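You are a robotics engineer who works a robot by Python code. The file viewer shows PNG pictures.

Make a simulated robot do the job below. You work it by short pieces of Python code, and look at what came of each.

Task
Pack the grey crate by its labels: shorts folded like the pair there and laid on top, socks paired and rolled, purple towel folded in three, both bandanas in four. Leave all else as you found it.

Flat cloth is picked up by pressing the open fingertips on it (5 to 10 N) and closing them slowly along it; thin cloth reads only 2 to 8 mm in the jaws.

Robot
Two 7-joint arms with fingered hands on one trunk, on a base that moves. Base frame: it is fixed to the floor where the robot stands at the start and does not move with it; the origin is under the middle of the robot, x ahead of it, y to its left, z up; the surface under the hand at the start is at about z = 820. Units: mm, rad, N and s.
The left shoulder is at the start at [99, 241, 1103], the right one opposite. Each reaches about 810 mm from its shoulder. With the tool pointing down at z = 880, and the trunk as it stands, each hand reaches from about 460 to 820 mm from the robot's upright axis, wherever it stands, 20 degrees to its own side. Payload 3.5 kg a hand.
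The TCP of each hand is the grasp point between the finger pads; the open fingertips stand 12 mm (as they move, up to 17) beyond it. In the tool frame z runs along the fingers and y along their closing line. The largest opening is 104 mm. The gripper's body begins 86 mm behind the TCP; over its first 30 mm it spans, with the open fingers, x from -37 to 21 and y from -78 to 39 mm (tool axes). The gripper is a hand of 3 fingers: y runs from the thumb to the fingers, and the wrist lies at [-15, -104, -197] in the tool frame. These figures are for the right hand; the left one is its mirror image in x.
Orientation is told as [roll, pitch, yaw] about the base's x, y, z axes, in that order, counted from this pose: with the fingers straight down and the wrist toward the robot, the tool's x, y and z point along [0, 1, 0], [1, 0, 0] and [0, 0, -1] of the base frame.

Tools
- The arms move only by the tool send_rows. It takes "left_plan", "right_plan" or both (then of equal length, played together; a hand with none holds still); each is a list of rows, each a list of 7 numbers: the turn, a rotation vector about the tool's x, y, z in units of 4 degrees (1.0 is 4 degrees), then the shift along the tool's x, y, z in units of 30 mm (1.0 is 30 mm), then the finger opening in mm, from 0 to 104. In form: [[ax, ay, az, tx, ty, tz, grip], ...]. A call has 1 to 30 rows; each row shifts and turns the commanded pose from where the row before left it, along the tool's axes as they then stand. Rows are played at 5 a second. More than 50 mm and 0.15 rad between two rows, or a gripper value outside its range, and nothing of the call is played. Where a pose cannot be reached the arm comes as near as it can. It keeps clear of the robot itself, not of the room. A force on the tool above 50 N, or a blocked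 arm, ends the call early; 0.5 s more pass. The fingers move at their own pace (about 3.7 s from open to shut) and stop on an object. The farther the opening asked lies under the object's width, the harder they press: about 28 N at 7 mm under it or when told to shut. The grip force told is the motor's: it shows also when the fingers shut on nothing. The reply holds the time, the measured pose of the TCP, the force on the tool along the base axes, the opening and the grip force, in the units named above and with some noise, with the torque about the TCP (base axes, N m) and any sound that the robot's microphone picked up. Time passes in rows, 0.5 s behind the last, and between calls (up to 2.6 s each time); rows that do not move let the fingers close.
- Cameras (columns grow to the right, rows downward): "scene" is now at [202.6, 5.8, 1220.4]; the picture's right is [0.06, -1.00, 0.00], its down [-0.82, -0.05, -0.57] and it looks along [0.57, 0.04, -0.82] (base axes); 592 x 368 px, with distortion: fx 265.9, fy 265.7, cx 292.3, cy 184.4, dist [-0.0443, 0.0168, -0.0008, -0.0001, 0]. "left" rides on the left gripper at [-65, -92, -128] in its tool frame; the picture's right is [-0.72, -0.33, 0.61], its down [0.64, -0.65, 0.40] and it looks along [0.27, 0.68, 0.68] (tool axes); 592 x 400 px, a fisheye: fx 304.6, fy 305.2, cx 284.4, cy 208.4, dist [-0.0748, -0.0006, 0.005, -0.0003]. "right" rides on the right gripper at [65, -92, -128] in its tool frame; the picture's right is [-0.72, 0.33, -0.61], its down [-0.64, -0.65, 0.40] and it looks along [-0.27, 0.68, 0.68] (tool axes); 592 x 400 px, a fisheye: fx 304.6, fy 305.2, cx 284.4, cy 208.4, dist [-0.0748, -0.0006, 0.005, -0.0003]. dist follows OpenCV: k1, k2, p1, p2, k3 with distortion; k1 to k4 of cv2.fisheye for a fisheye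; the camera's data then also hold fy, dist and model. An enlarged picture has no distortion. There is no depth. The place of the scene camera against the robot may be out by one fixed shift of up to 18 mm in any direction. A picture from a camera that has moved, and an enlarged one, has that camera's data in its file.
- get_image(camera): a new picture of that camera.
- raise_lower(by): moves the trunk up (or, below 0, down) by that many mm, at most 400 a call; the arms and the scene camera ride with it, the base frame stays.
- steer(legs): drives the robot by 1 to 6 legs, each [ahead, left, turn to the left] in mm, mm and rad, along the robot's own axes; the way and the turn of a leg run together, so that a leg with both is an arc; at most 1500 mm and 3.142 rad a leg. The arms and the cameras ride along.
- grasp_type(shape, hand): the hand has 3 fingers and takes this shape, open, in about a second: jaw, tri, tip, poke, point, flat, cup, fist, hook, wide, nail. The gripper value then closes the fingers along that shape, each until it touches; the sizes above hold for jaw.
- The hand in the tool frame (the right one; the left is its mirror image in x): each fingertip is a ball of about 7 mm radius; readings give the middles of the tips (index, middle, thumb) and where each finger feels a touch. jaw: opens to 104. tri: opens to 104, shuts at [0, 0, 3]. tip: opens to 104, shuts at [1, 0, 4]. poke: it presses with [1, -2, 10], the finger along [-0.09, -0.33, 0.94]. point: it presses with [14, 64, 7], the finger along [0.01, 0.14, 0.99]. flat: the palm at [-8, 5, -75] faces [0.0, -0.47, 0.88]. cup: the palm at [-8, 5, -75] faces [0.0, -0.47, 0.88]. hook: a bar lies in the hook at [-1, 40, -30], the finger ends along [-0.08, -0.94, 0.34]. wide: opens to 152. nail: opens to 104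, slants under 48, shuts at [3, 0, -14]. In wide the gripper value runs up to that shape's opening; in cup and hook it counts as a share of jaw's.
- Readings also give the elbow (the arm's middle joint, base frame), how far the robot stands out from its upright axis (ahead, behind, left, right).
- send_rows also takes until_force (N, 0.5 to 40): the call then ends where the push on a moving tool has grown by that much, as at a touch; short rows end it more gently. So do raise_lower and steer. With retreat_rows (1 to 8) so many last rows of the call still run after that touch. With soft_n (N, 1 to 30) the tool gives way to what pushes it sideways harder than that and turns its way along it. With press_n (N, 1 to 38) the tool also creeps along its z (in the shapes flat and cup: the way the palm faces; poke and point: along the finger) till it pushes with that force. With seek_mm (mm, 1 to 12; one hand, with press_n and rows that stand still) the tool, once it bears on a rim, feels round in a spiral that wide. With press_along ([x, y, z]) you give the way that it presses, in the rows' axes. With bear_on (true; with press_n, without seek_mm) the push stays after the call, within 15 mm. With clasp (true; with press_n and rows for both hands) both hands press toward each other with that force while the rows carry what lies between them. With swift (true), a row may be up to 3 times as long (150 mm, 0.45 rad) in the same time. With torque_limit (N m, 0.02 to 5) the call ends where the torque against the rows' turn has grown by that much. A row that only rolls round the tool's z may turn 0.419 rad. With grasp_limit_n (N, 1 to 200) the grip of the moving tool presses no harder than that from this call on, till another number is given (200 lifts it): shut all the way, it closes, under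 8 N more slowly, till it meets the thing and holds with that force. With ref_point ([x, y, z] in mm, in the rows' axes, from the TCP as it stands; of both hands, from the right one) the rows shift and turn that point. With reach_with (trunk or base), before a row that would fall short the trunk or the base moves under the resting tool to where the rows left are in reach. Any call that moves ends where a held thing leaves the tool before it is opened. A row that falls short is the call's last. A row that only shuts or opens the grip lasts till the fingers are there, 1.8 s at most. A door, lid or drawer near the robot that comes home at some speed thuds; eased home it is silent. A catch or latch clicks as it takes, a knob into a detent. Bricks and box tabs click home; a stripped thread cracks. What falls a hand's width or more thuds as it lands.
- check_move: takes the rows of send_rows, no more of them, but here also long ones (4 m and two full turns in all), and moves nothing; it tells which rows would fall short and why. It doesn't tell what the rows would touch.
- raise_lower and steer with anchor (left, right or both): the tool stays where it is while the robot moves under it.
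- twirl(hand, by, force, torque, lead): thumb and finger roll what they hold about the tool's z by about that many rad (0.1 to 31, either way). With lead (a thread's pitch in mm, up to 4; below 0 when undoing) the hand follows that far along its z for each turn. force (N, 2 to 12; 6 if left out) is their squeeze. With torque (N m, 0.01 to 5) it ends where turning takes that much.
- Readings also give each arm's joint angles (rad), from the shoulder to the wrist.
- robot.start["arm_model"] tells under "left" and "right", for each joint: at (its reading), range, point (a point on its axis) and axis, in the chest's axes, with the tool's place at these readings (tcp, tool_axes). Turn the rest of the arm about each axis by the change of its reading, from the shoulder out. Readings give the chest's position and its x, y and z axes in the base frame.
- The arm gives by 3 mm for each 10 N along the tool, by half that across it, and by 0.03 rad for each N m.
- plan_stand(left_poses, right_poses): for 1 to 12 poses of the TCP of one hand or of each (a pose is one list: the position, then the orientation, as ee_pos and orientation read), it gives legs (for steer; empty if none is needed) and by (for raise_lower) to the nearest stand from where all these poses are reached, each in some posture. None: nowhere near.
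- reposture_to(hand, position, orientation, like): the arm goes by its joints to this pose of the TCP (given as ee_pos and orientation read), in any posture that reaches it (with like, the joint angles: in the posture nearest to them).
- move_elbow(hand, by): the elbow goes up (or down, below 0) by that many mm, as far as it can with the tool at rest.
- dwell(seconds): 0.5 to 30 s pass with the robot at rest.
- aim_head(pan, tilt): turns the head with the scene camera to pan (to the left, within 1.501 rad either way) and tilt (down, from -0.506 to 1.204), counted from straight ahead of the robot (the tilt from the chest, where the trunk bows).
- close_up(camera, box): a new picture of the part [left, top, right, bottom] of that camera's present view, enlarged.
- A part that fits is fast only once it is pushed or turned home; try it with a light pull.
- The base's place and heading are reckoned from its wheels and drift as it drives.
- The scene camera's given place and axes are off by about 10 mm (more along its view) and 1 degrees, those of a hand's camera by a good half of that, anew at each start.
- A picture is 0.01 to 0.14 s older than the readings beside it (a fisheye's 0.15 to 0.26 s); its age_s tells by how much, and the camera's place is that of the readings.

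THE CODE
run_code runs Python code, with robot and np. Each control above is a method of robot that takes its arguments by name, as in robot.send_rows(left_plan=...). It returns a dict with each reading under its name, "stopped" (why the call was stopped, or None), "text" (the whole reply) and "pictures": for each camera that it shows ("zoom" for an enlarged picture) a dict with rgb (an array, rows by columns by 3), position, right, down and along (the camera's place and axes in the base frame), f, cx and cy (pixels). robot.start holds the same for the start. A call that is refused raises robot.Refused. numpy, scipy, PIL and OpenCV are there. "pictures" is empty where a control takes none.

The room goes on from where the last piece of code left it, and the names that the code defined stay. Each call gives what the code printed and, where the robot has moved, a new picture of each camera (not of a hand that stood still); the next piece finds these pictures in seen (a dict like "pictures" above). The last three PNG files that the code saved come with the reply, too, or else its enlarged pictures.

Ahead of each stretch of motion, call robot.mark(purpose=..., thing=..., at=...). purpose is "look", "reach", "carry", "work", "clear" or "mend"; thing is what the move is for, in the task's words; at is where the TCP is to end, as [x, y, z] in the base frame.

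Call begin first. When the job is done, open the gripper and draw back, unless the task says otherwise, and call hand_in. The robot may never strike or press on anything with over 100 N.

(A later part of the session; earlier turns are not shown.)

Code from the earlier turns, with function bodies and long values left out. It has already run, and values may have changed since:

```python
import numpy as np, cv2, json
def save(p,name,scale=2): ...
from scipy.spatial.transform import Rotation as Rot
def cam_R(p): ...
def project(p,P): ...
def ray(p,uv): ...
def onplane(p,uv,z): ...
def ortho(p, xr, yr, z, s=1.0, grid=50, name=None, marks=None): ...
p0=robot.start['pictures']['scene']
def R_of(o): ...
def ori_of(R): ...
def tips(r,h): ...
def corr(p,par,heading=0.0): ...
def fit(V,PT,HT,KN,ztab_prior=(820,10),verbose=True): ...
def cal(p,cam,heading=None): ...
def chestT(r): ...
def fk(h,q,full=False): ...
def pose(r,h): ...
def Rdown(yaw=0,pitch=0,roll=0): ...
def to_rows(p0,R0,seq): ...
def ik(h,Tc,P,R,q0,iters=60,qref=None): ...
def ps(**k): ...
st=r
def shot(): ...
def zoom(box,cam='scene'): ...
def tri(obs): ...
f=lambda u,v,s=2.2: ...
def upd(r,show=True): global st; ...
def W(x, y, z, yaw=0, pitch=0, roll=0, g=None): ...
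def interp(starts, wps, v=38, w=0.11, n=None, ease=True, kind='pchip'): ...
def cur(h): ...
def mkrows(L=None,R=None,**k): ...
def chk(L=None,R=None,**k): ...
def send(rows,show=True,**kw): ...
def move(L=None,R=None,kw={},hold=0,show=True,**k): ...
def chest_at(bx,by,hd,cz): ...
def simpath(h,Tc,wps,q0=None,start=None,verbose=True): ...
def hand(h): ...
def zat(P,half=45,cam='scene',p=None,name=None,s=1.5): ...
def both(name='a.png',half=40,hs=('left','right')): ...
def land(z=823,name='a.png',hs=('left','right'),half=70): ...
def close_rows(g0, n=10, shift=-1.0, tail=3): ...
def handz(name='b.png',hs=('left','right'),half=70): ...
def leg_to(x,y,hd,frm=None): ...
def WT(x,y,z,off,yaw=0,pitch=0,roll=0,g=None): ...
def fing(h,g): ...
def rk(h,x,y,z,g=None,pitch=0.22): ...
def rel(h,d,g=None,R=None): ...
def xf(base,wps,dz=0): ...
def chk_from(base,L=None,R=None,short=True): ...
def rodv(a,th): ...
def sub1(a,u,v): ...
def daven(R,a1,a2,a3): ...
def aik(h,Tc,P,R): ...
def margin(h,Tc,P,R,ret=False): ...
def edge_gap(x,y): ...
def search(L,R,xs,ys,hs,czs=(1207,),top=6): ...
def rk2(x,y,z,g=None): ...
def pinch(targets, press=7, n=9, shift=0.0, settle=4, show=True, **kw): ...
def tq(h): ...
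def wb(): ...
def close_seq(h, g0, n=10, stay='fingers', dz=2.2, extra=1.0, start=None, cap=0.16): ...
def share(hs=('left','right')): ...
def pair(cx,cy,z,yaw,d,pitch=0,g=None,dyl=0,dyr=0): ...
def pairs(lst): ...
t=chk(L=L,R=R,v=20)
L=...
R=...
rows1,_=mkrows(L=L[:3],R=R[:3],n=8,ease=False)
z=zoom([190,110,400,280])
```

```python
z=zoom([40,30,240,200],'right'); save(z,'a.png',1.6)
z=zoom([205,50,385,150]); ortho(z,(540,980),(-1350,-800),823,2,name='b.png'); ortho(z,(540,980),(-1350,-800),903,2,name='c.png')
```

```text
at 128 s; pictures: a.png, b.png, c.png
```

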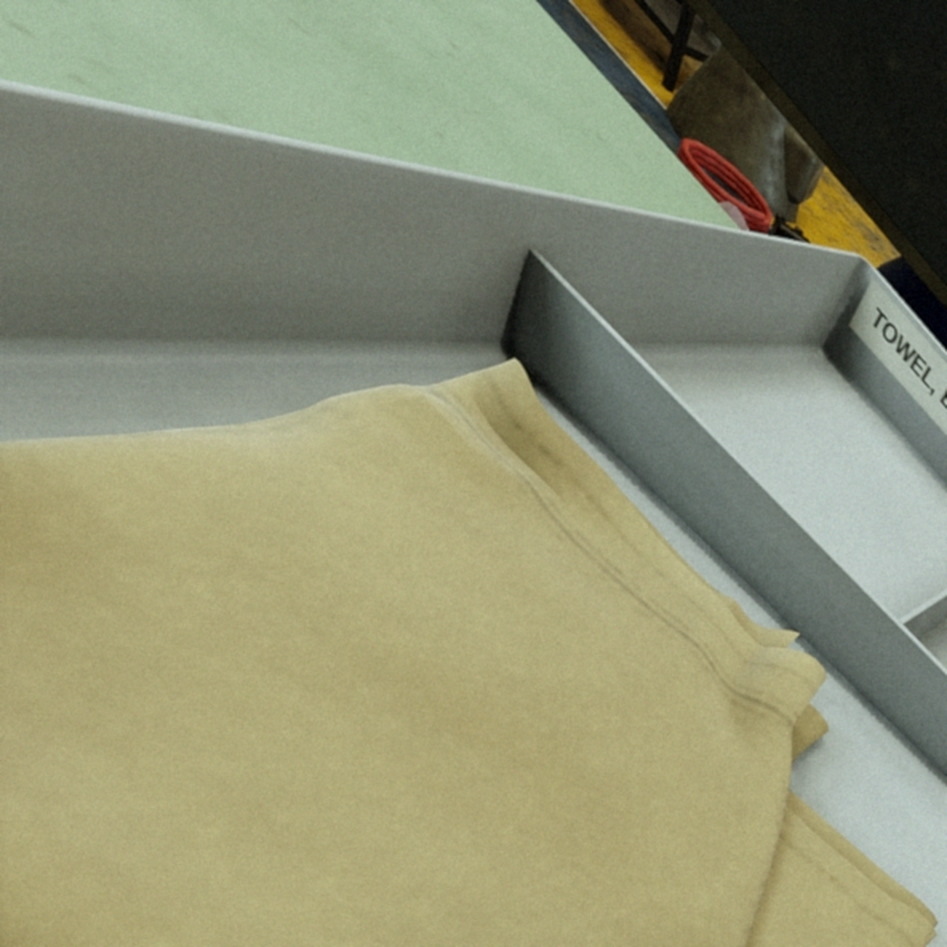

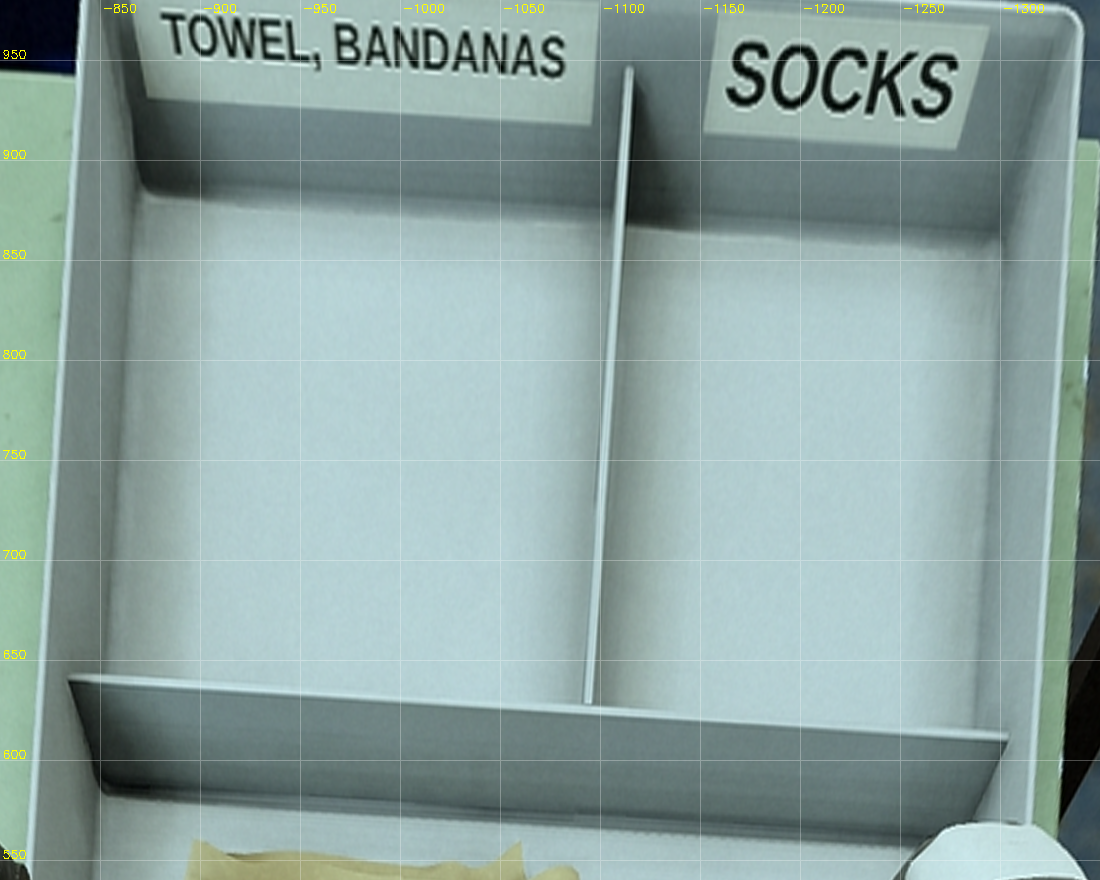

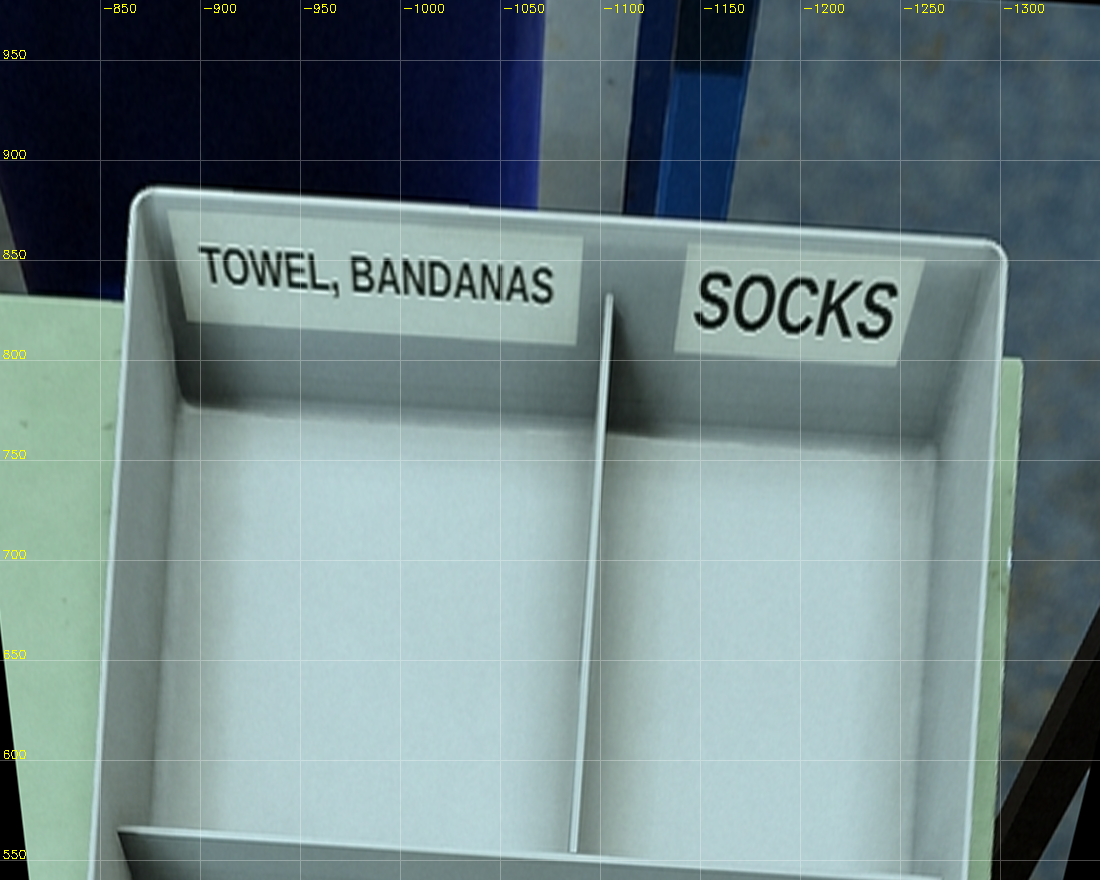

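```python
print(st['chest position'],st['chest axes'],st['robot x, y, heading'],st['trunk travel left (down, up)'])
print(chest_at(*st['robot x, y, heading'],st['chest position'][2]))
print(onplane(cal(p0,'scene',0),[(190,318),(188,298),(165,313)],0))
Lp=[W(700,385,835,-1.57),W(700,385,900,-1.57),W(473,420,900,-1.45),W(473,420,838,-1.45)]
Rp=[W(505,135,835,0.45),W(505,135,900,0.45),W(335,145,900,0.6),W(335,145,838,0.6)]
G=dict(xs=range(-160,141,20),ys=range(-100,450,25),hs=np.arange(-0.6,0.81,0.1))
for cz in(1207,1280,1357): print('pair',search(Lp,Rp,**G,czs=(cz,),top=4))
Rr=[W(320,130,840,0.7,-0.6),W(350,155,850,0.7,0.9),W(420,210,840,0.9,-0.6),W(440,240,850,0.9,0.9),W(470,330,840,1.5,-0.6),W(470,370,850,1.5,0.9)]
G=dict(xs=range(-260,141,20),ys=range(-300,450,25),hs=np.arange(-0.3,1.41,0.1))
for cz in(1207,1280,1357): print('roll',search(None,Rr,**G,czs=(cz,),top=4))
```

```text
[-55.0, -1014.2, 1356.4] [[0.9977, -0.0552, -0.0388], [0.0552, 0.9985, 0.0001], [0.0387, -0.0023, 0.9992]] [-68.2, -1011.4, -0.056] [-451.0, 303.0]
[[    0.998     0.056     0.      -64.29 ]
 [   -0.056     0.998    -0.    -1011.619]
 [   -0.        0.        1.     1356.4  ]
 [    0.        0.        0.        1.   ]]
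[[315.584 428.383   0.   ]
 [393.341 458.374   0.   ]
 [326.857 540.068   0.   ]]
pair [(0.32, 40, 200, -0.5, 1207), (0.3, 100, 75, -0.3, 1207), (0.3, 60, 175, -0.5, 1207), (0.3, 20, 275, -0.5, 1207)]
pair [(0.35, 120, 125, -0.4, 1280), (0.35, 100, 175, -0.5, 1280), (0.34, 120, 150, -0.5, 1280), (0.34, 80, 225, -0.5, 1280)]
pair [(0.4, 140, 225, -0.6, 1357), (0.37, 140, 300, -0.5, 1357), (0.37, 140, 275, -0.5, 1357), (0.37, 140, 250, -0.6, 1357)]
roll [(0.46, -60, 425, 0.2, 1207), (0.45, -20, 425, 0.1, 1207), (0.45, -40, 425, 0.1, 1207), (0.42, 0, 425, 0.1, 1207)]
roll [(0.52, 40, 350, 0.3, 1280), (0.51, 0, 325, 0.5, 1280), (0.51, -20, 325, 0.6, 1280), (0.51, -20, 300, 0.6, 1280)]
roll [(0.54, 80, 300, 0.6, 1357), (0.53, 100, 325, 0.5, 1357), (0.53, 60, 250, 0.8, 1357), (0.52, 40, 275, 0.8, 1357)]
at 128 s; pictures: none, as the robot has not moved
```

```python
def chest_at(bx,by,hd,cz):
    pit=np.interp(cz,[1107,1207,1356,1460],[0.222,0.127,0.039,0.0]); dx=np.interp(cz,[1107,1207,1356,1460],[75.4,44.8,13.3,0])
    T=np.eye(4); T[:3,:3]=Rot.from_euler('ZY',[hd,pit]).as_matrix(); T[:3,3]=[bx+dx*np.cos(hd),by+dx*np.sin(hd),cz]; return T
print(search(Lp,Rp,xs=range(-60,41,20),ys=range(50,351,25),hs=np.arange(-0.4,0.41,0.1),czs=(1207,1237)))
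robot.mark(purpose="reach",thing="socks",at=[505,135,835])
upd(robot.steer(legs=[leg_to(10,230,-0.3)]))
upd(robot.aim_head(pan=0.25,tilt=1.0),False)
p=shot(); ortho(p,(200,1080),(-250,550),822,1.3,name='a.png');
```

```text
[(0.25, 40, 200, -0.4, 1207), (0.21, 40, 225, -0.4, 1207), (0.21, 40, 175, -0.4, 1207), (0.18, 40, 300, -0.4, 1237), (0.18, 40, 250, -0.4, 1207), (0.17, 40, 275, -0.4, 1237)]
t 134.4 stopped: None base [2.7, 218.9, -0.304] chest z 1356.4
  left [434.3, 267.7, 985.1] [0.0, -0.101, -0.347] F [0.7, -0.2, 0.0] w 43.0 gf 0.0
  right [342.4, -49.1, 985.0] [0.002, -0.106, -0.251] F [-0.9, 0.3, -0.4] w 42.3 gf 0.1
at 136 s; pictures: scene, right, left, a.png
```

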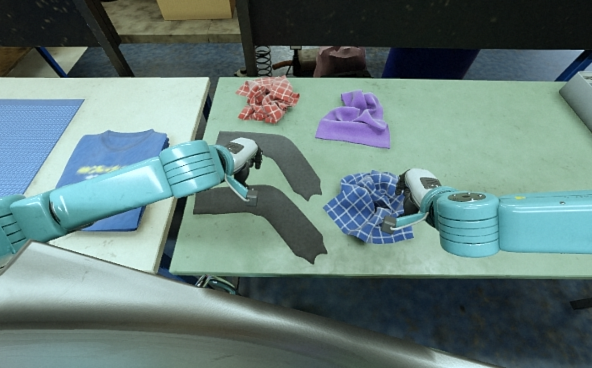

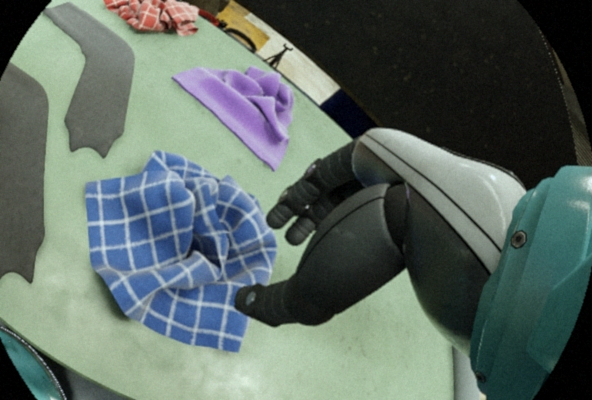

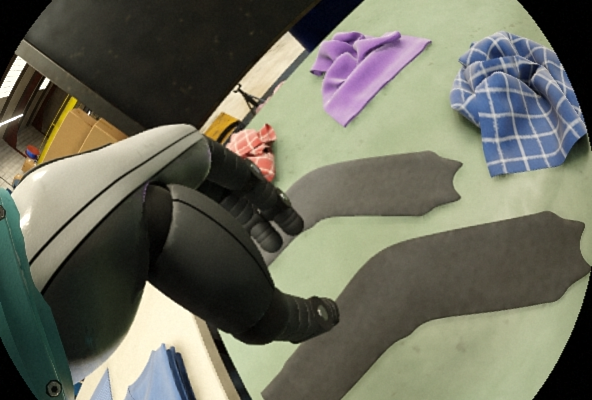

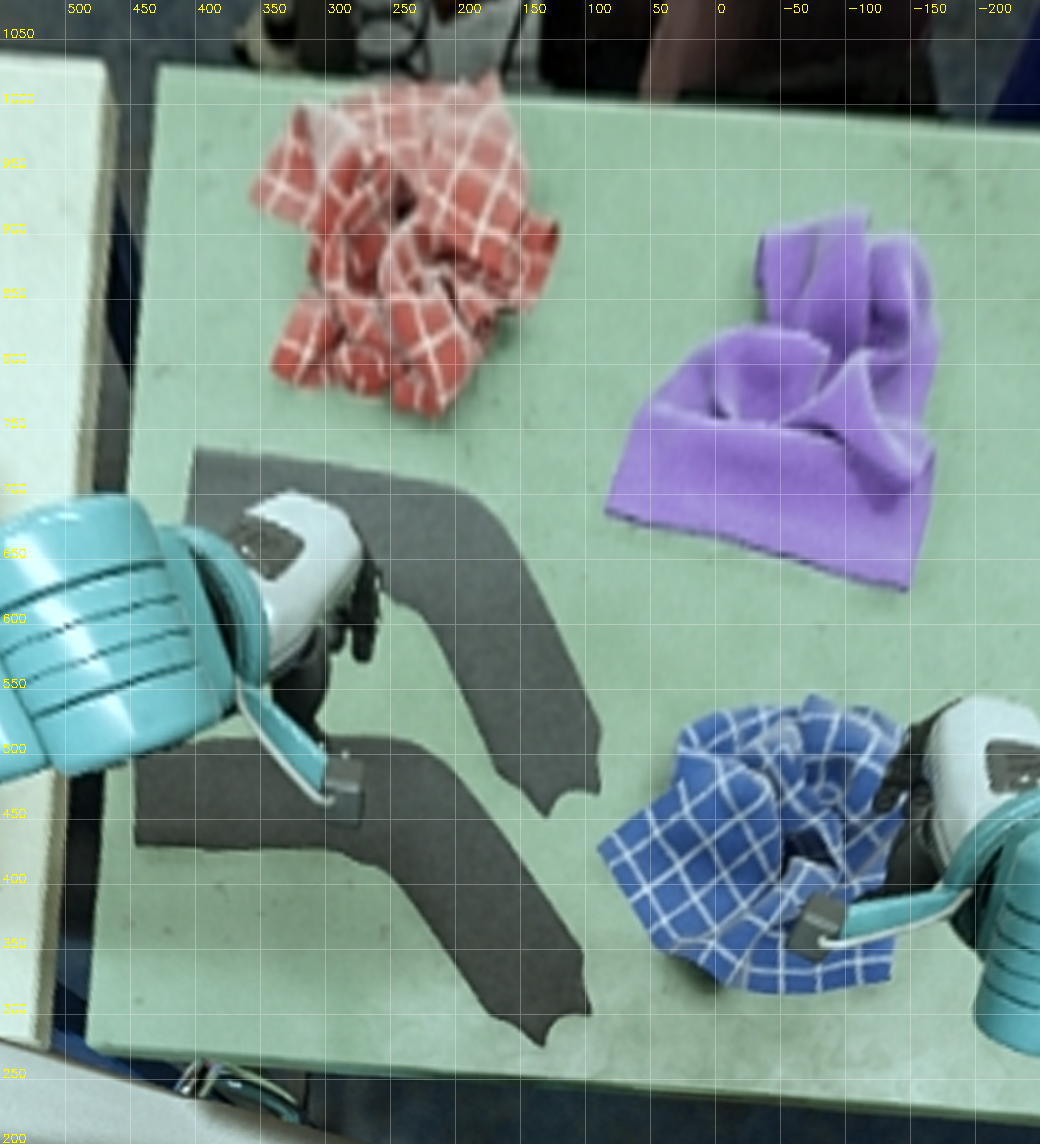

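```python
def P6(w): return [float(v) for v in list(w[0])+list(ori_of(w[1]))]
Lp=[W(693,369,835,-1.65),W(693,360,900,-1.65),W(469,396,900,-1.48),W(469,396,838,-1.48)]
Rp=[W(508,132,835,0.45),W(520,138,900,0.45),W(342,151,900,0.62),W(342,151,838,0.62)]
print(ps(left_poses=[P6(w) for w in Lp],right_poses=[P6(w) for w in Rp]))
print(ps(left_poses=[P6(W(800,369,835,-0.3))]))
print(ps(left_poses=[P6(W(900,300,850,-0.3))]))
for b,cz in(((2.7,219,-0.304),1207),((2.7,219,-0.304),1157),((40,215,-0.4),1207),((60,200,-0.4),1207)):
    Tc=chest_at(*b,cz); print(b,cz,[round(margin('left',Tc,w[0],w[1]),2) for w in Lp],[round(margin('right',Tc,w[0],w[1]),2) for w in Rp])
```

```text
([[0.0, 150.0, 0.0], [0.0, 0.0, -0.262]], -200.0)
([[150.0, 0.0, 0.0]], -200.0)
([[150.0, 0.0, 0.0], [0.0, 0.0, -0.262]], -200.0)
(2.7, 219, -0.304) 1207 [np.float64(-0.25), np.float64(-0.09), np.float64(0.51), np.float64(0.62)] [np.float64(0.59), np.float64(0.58), np.float64(0.3), np.float64(0.41)]
(2.7, 219, -0.304) 1157 [np.float64(0.03), np.float64(0.13), np.float64(0.41), np.float64(0.47)] [np.float64(0.63), np.float64(0.61), np.float64(0.2), np.float64(0.28)]
(40, 215, -0.4) 1207 [np.float64(0.29), np.float64(0.46), np.float64(0.31), np.float64(0.42)] [np.float64(0.53), np.float64(0.51), np.float64(0.26), np.float64(0.37)]
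(60, 200, -0.4) 1207 [np.float64(0.46), np.float64(0.64), np.float64(0.26), np.float64(0.37)] [np.float64(0.53), np.float64(0.51), np.float64(0.22), np.float64(0.33)]
at 136 s; pictures: scene
```

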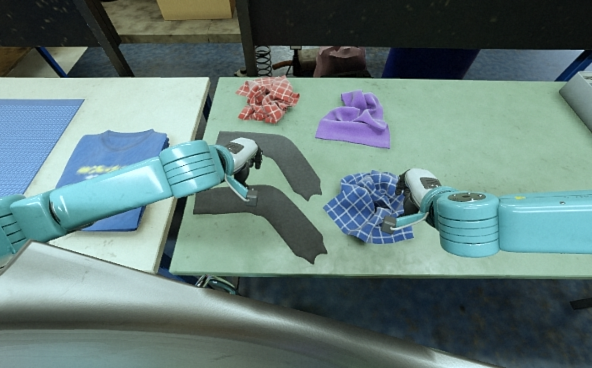

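```python
robot.mark(purpose="reach",thing="socks",at=[508,132,835])
upd(robot.steer(legs=[leg_to(48,212,-0.4)]),False)
upd(robot.raise_lower(by=-150,anchor='both'))
L=[W(620,330,930,-1.2,-0.05,g=36),W(688,367,875,-1.6,-0.03),W(693,369,856,-1.65,-0.03,g=34)]
R=[W(450,50,940,0.15,-0.05,g=36),W(503,126,877,0.42,-0.03),W(508,132,856,0.45,-0.03,g=34)]
t=chk(L=L,R=R)
if 'every' in t:
    move(L=L,R=R,hold=1); land(z=822,half=80)
    p=shot(); ortho(p,(230,780),(30,520),822,2,name='b.png');
```

```text
t 138.8 stopped: None base [44.9, 213.4, -0.407] chest z 1255.2
  left [482.5, 217.0, 986.0] [0.002, -0.101, -0.447] F [0.0, 0.0, -0.9] w 43.0 gf 0.2
  right [360.0, -88.8, 985.4] [0.003, -0.107, -0.349] F [-0.7, 0.8, 0.1] w 42.3 gf 0.1
   > left hand out of reach, approached as far as the arm can: row 1
13 rows: every row is in reach
t 142.0 stopped: None base [44.9, 213.4, -0.407] chest z 1255.7
  left [692.3, 369.5, 855.1] [-0.002, -0.03, -1.649] F [0.0, -0.1, 0.0] w 34.6 gf 0.0
  right [507.8, 132.4, 855.5] [0.002, -0.026, 0.447] F [-0.3, 0.2, -0.4] w 33.9 gf 0.1
   > left joints allow a turn about the tool's z of: [0.0, -3.491]
   > right joints allow a turn about the tool's z of: [1.571, -0.349]
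at 142 s; pictures: scene, right, left, a.png, b.png
```

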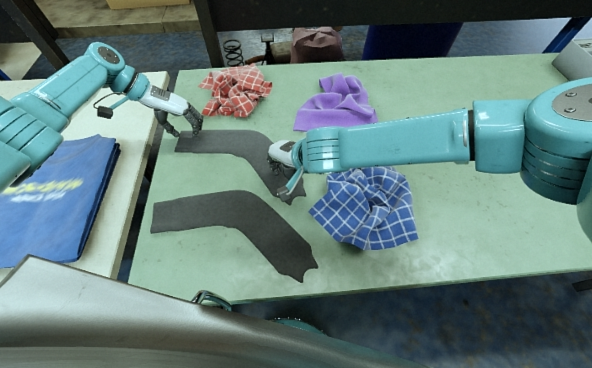

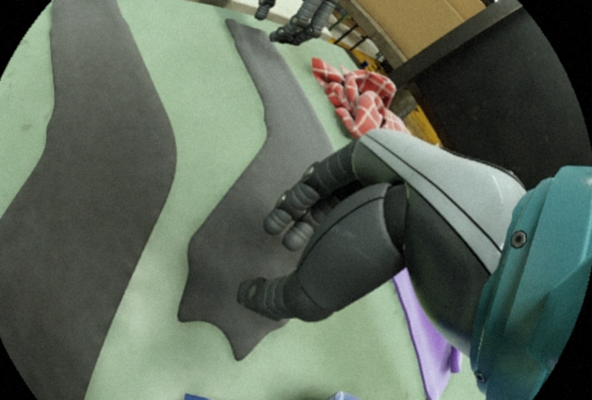

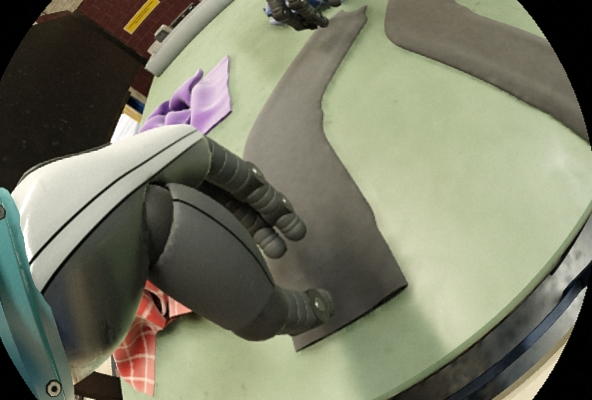

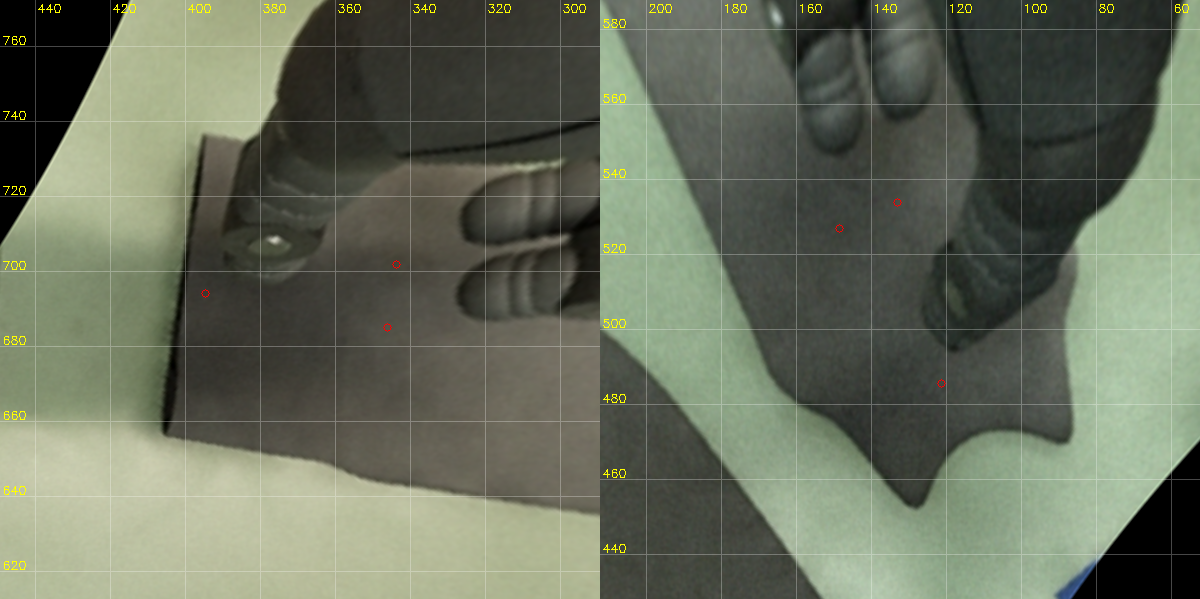

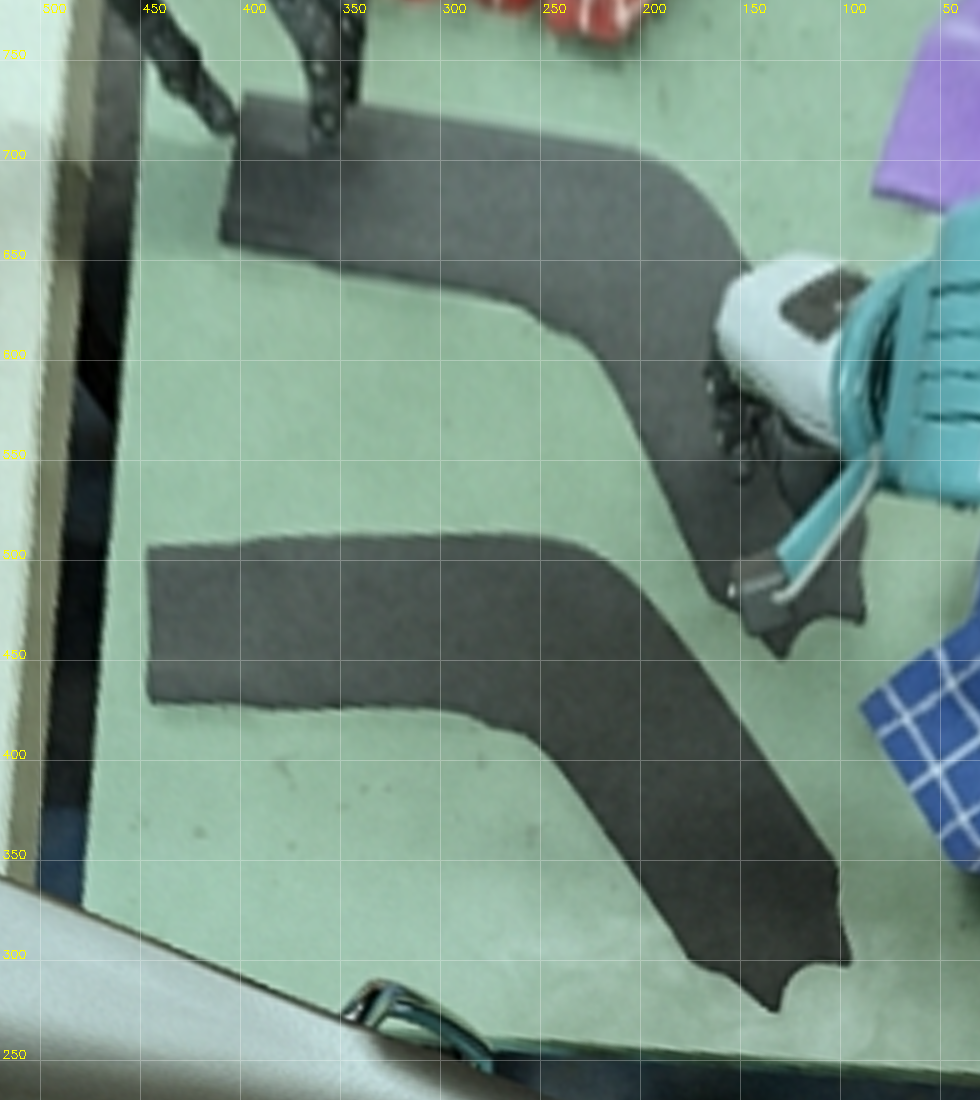

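```python
Lq=[W(691,361,838,-1.6,-0.03,g=34)]; Rq=[W(509,132,838,0.45,-0.03,g=34)]
t=chk(L=Lq+[W(690,347,828,-1.6,-0.1),W(670,350,890,-1.58,-0.05),W(469,390,890,-1.43),W(469,390,836,-1.43)],R=Rq+[W(521,138,828,0.45,-0.1),W(505,139,890,0.47,-0.05),W(343,151,890,0.62),W(343,151,836,0.62)])
def pinch2(tg,press=7,n=9,stay='fingers',dz=0.3,cap=0.12,settle=4,extra=1.0,show=True,v=9,**kw):
    rows,seq=mkrows(L=[tg['left']] if 'left' in tg else None,R=[tg['right']] if 'right' in tg else None,v=v,ease=False)
    for k in rows:
        h=k[:-5]; g=rows[k][-1][6]; s=stay[h] if isinstance(stay,dict) else stay; d=dz[h] if isinstance(dz,dict) else dz
        rows[k]+=[[0,0,0,0,0,0,g]]*settle+close_seq(h,g,n,s,d,extra,start=(seq[h][-1][0],seq[h][-1][1]),cap=cap)
    return send(rows,show,press_n=press,**kw)
if 'every' in t:
    pinch2({'left':Lq[0],'right':Rq[0]}); handz(half=100)
```

```text
12 rows: every row is in reach
t 146.8 stopped: stopped in row 18 (right hand): the held thing left the tool; the commanded pose is now the measured one base [44.9, 213.4, -0.407] chest z 1255.6
  left [692.0, 346.3, 832.8] [0.002, -0.094, -1.595] F [0.4, -0.1, 2.4] w 1.8 gf 28.5
  right [523.5, 139.7, 832.9] [-0.002, -0.101, 0.457] F [-0.6, 0.4, 7.7] w 0.0 gf 0.1
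   > left joints allow a turn about the tool's z of: [0.0, -3.316]
   > right joints allow a turn about the tool's z of: [1.396, -0.349]
   > stopped in row 18 (right hand): the held thing left the tool; the commanded pose is now the measured one
at 147 s; pictures: scene, right, left, b.png
```

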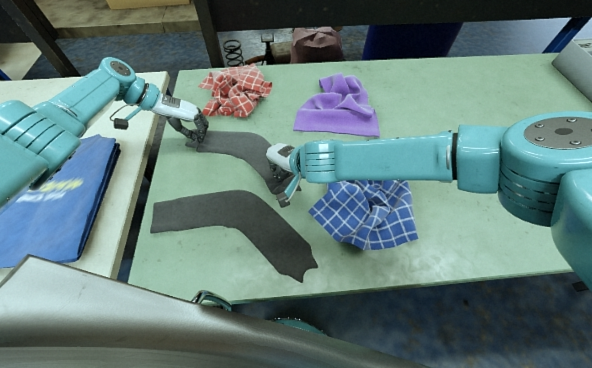

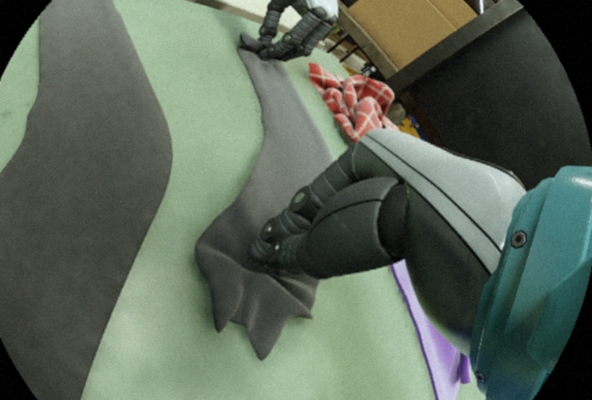

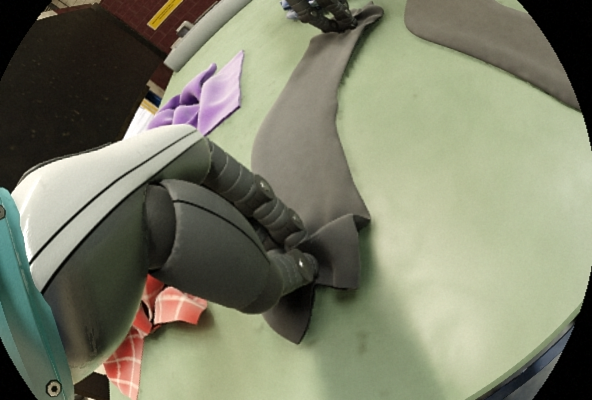

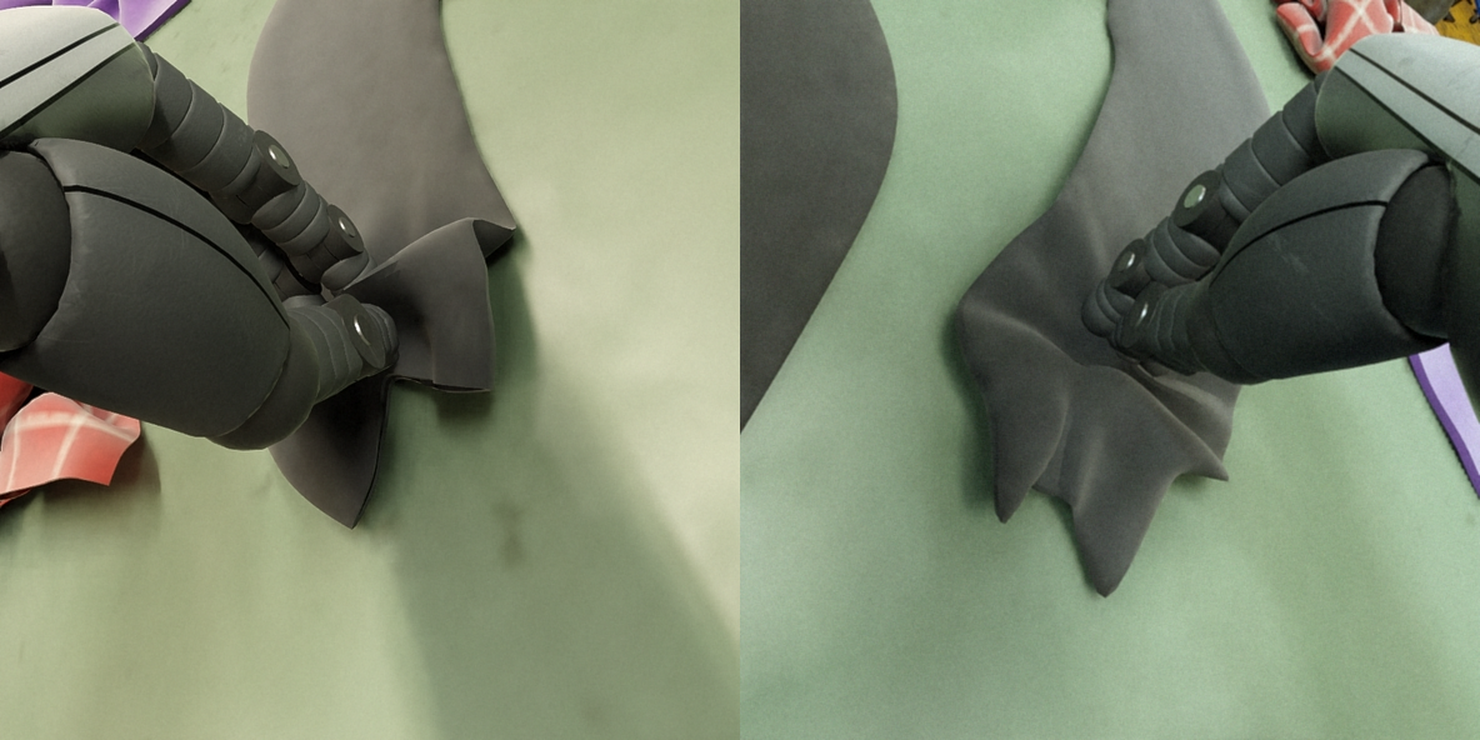

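```python
robot.mark(purpose="mend",thing="socks",at=[520,138,835])
move(R=[W(515,135,839,0.45,-0.06,g=22),W(520,137,850,0.45,-0.02,g=50)],n=8,hold=3,ease=False)
land(z=822,half=80,hs=('right',)); handz(half=100)
```

```text
t 149.9 stopped: None base [44.9, 213.4, -0.407] chest z 1255.7
  left [692.4, 345.9, 832.7] [0.002, -0.094, -1.595] F [-0.4, -0.4, 3.7] w 0.7 gf 27.7
  right [519.9, 136.2, 847.2] [-0.002, -0.019, 0.45] F [0.0, -0.3, -0.9] w 49.3 gf 0.0
   > right joints allow a turn about the tool's z of: [1.396, -0.175]
at 151 s; pictures: scene, right, a.png, b.png
```

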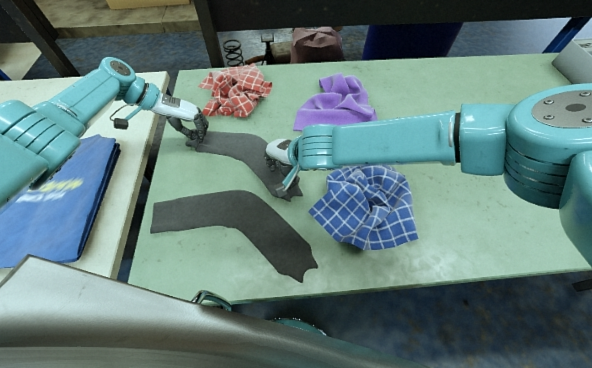

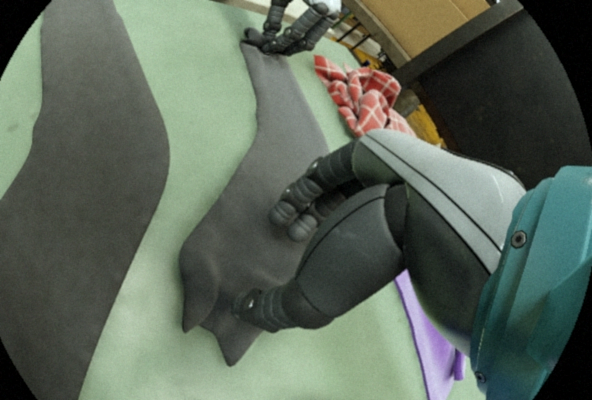

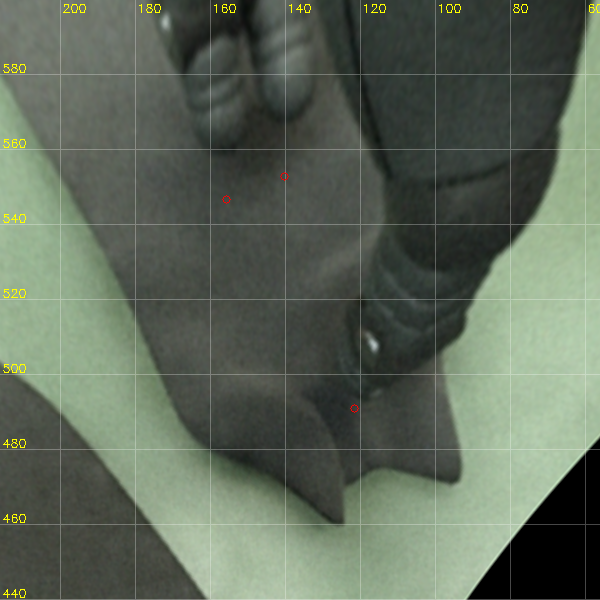

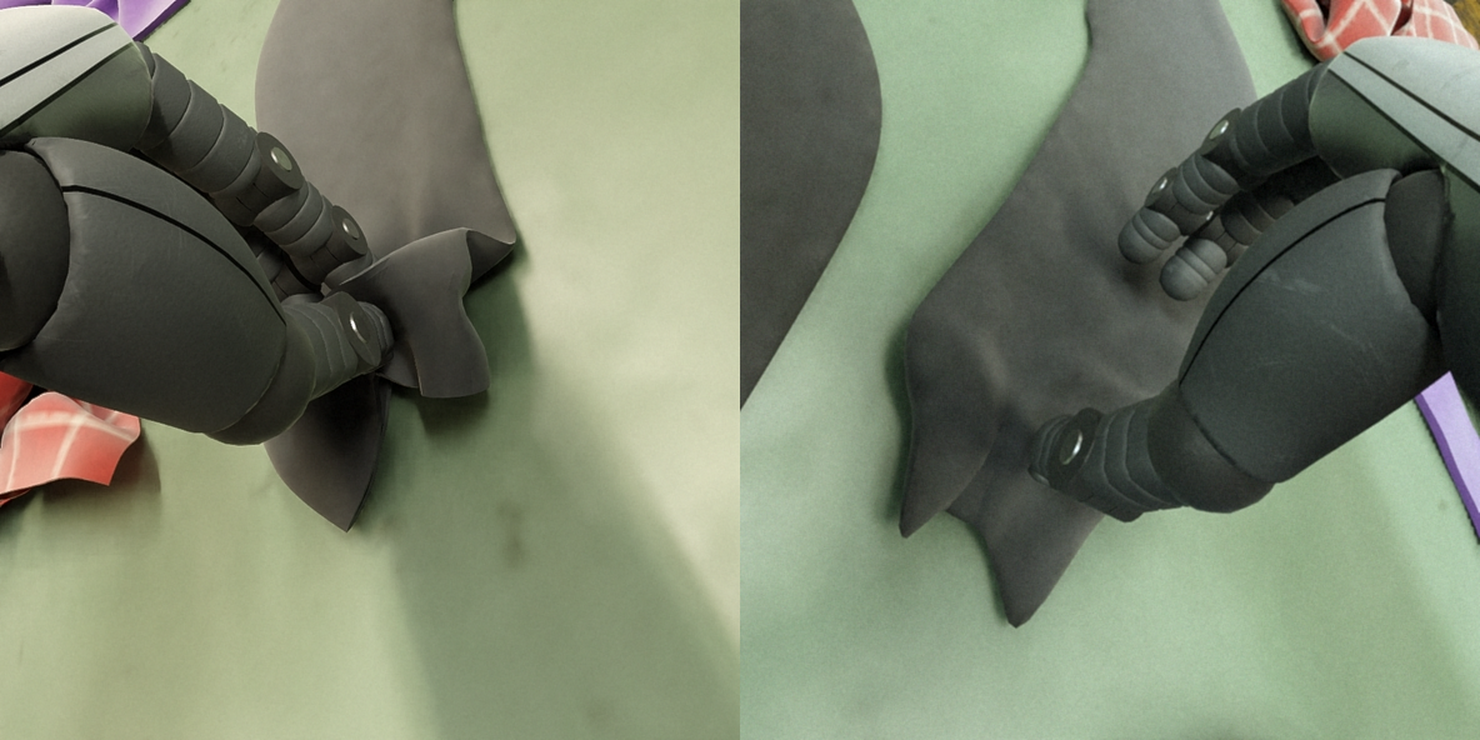

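```python
pinch2({'right':W(522,137,838,0.45,-0.03,g=50)},n=10,settle=3); handz(half=100)
print(st['right_fingertips'],st['left_fingertips'])
```

```text
t 154.7 stopped: None base [44.9, 213.4, -0.407] chest z 1255.7
  left [692.3, 346.0, 833.1] [0.002, -0.094, -1.595] F [0.2, -0.1, 3.8] w 0.0 gf 28.1
  right [541.6, 147.1, 831.6] [0.004, -0.082, 0.454] F [-0.5, 0.9, 6.5] w 8.8 gf 28.3
   > right joints allow a turn about the tool's z of: [1.222, -0.175]
[[1.3, 11.8, 2.4], [-10.5, 9.9, 2.0], [-0.7, -4.2, 0.3]] [[-6.7, 9.2, 4.3], [9.4, 6.0, 4.3], [-0.7, -1.5, 1.2]]
at 155 s; pictures: scene, right, b.png
```

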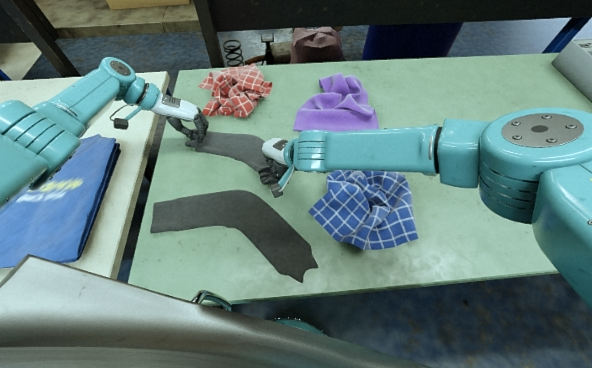

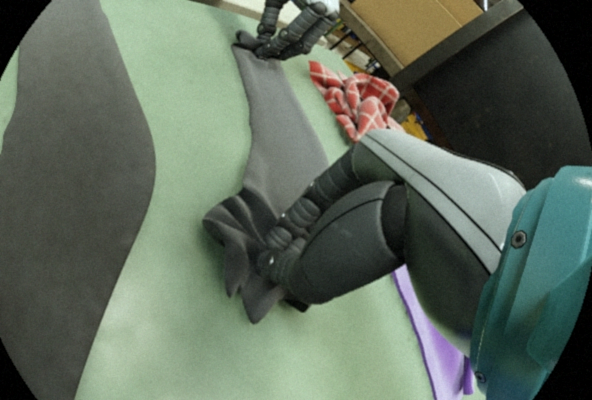

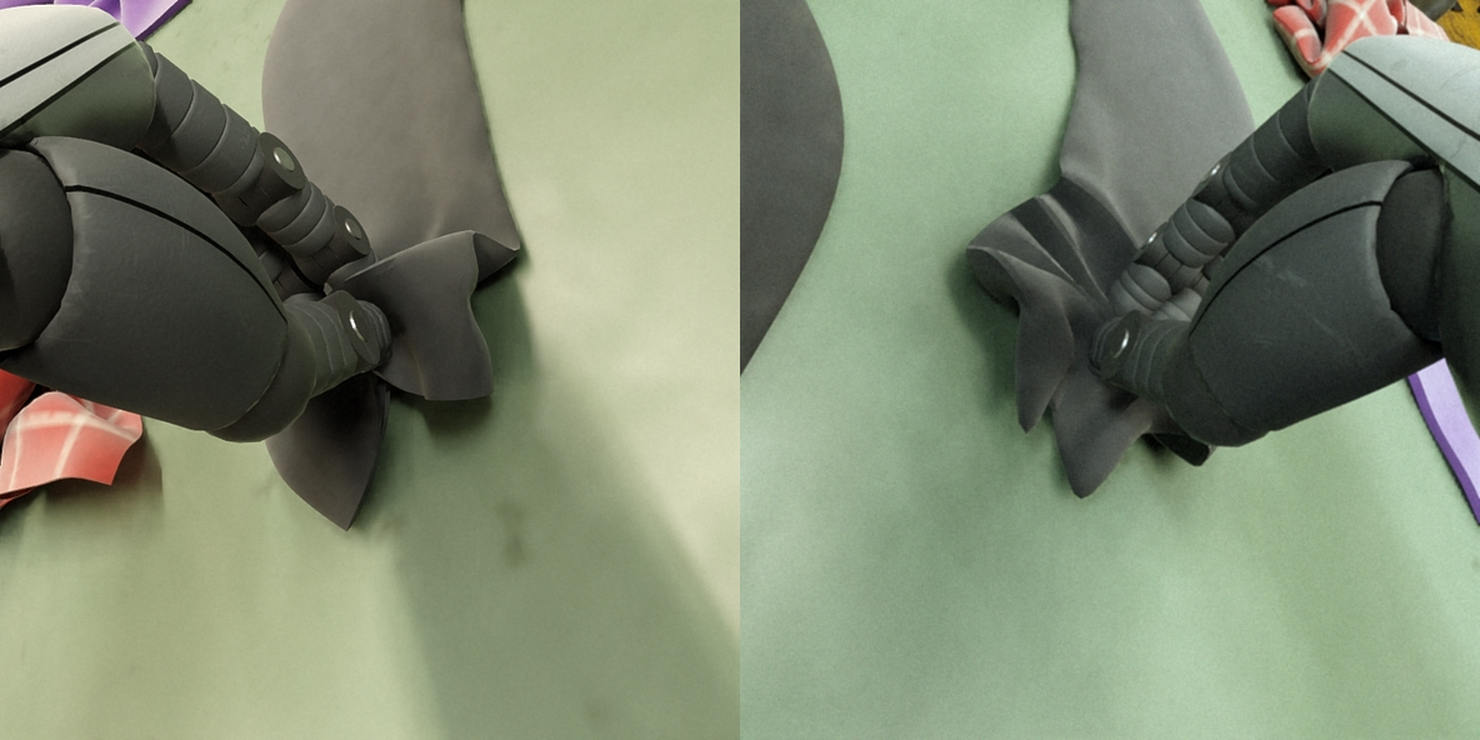

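```python
robot.mark(purpose="carry",thing="socks",at=[360,166,838])
L=[W(682,348,872,-1.59,-0.08),W(610,362,893,-1.53,-0.05)]
R=[W(534,149,872,0.46,-0.08),W(475,154,893,0.52,-0.05)]
move(L=L,R=R,v=18)
p=shot(); ortho(p,(230,780),(30,520),822,2,name='b.png'); handz('a.png',half=130)
```

```text
t 156.9 stopped: None base [44.9, 213.4, -0.407] chest z 1256.4
  left [610.5, 362.5, 892.1] [-0.002, -0.047, -1.536] F [0.1, -0.5, -0.5] w 0.0 gf 28.3
  right [475.0, 154.3, 889.5] [0.0, -0.052, 0.51] F [0.5, 0.1, 0.1] w 2.4 gf 28.2
   > left joints allow a turn about the tool's z of: [2.269, -2.443]
   > right joints allow a turn about the tool's z of: [1.745, -0.349]
at 158 s; pictures: scene, right, left, b.png, a.png
```

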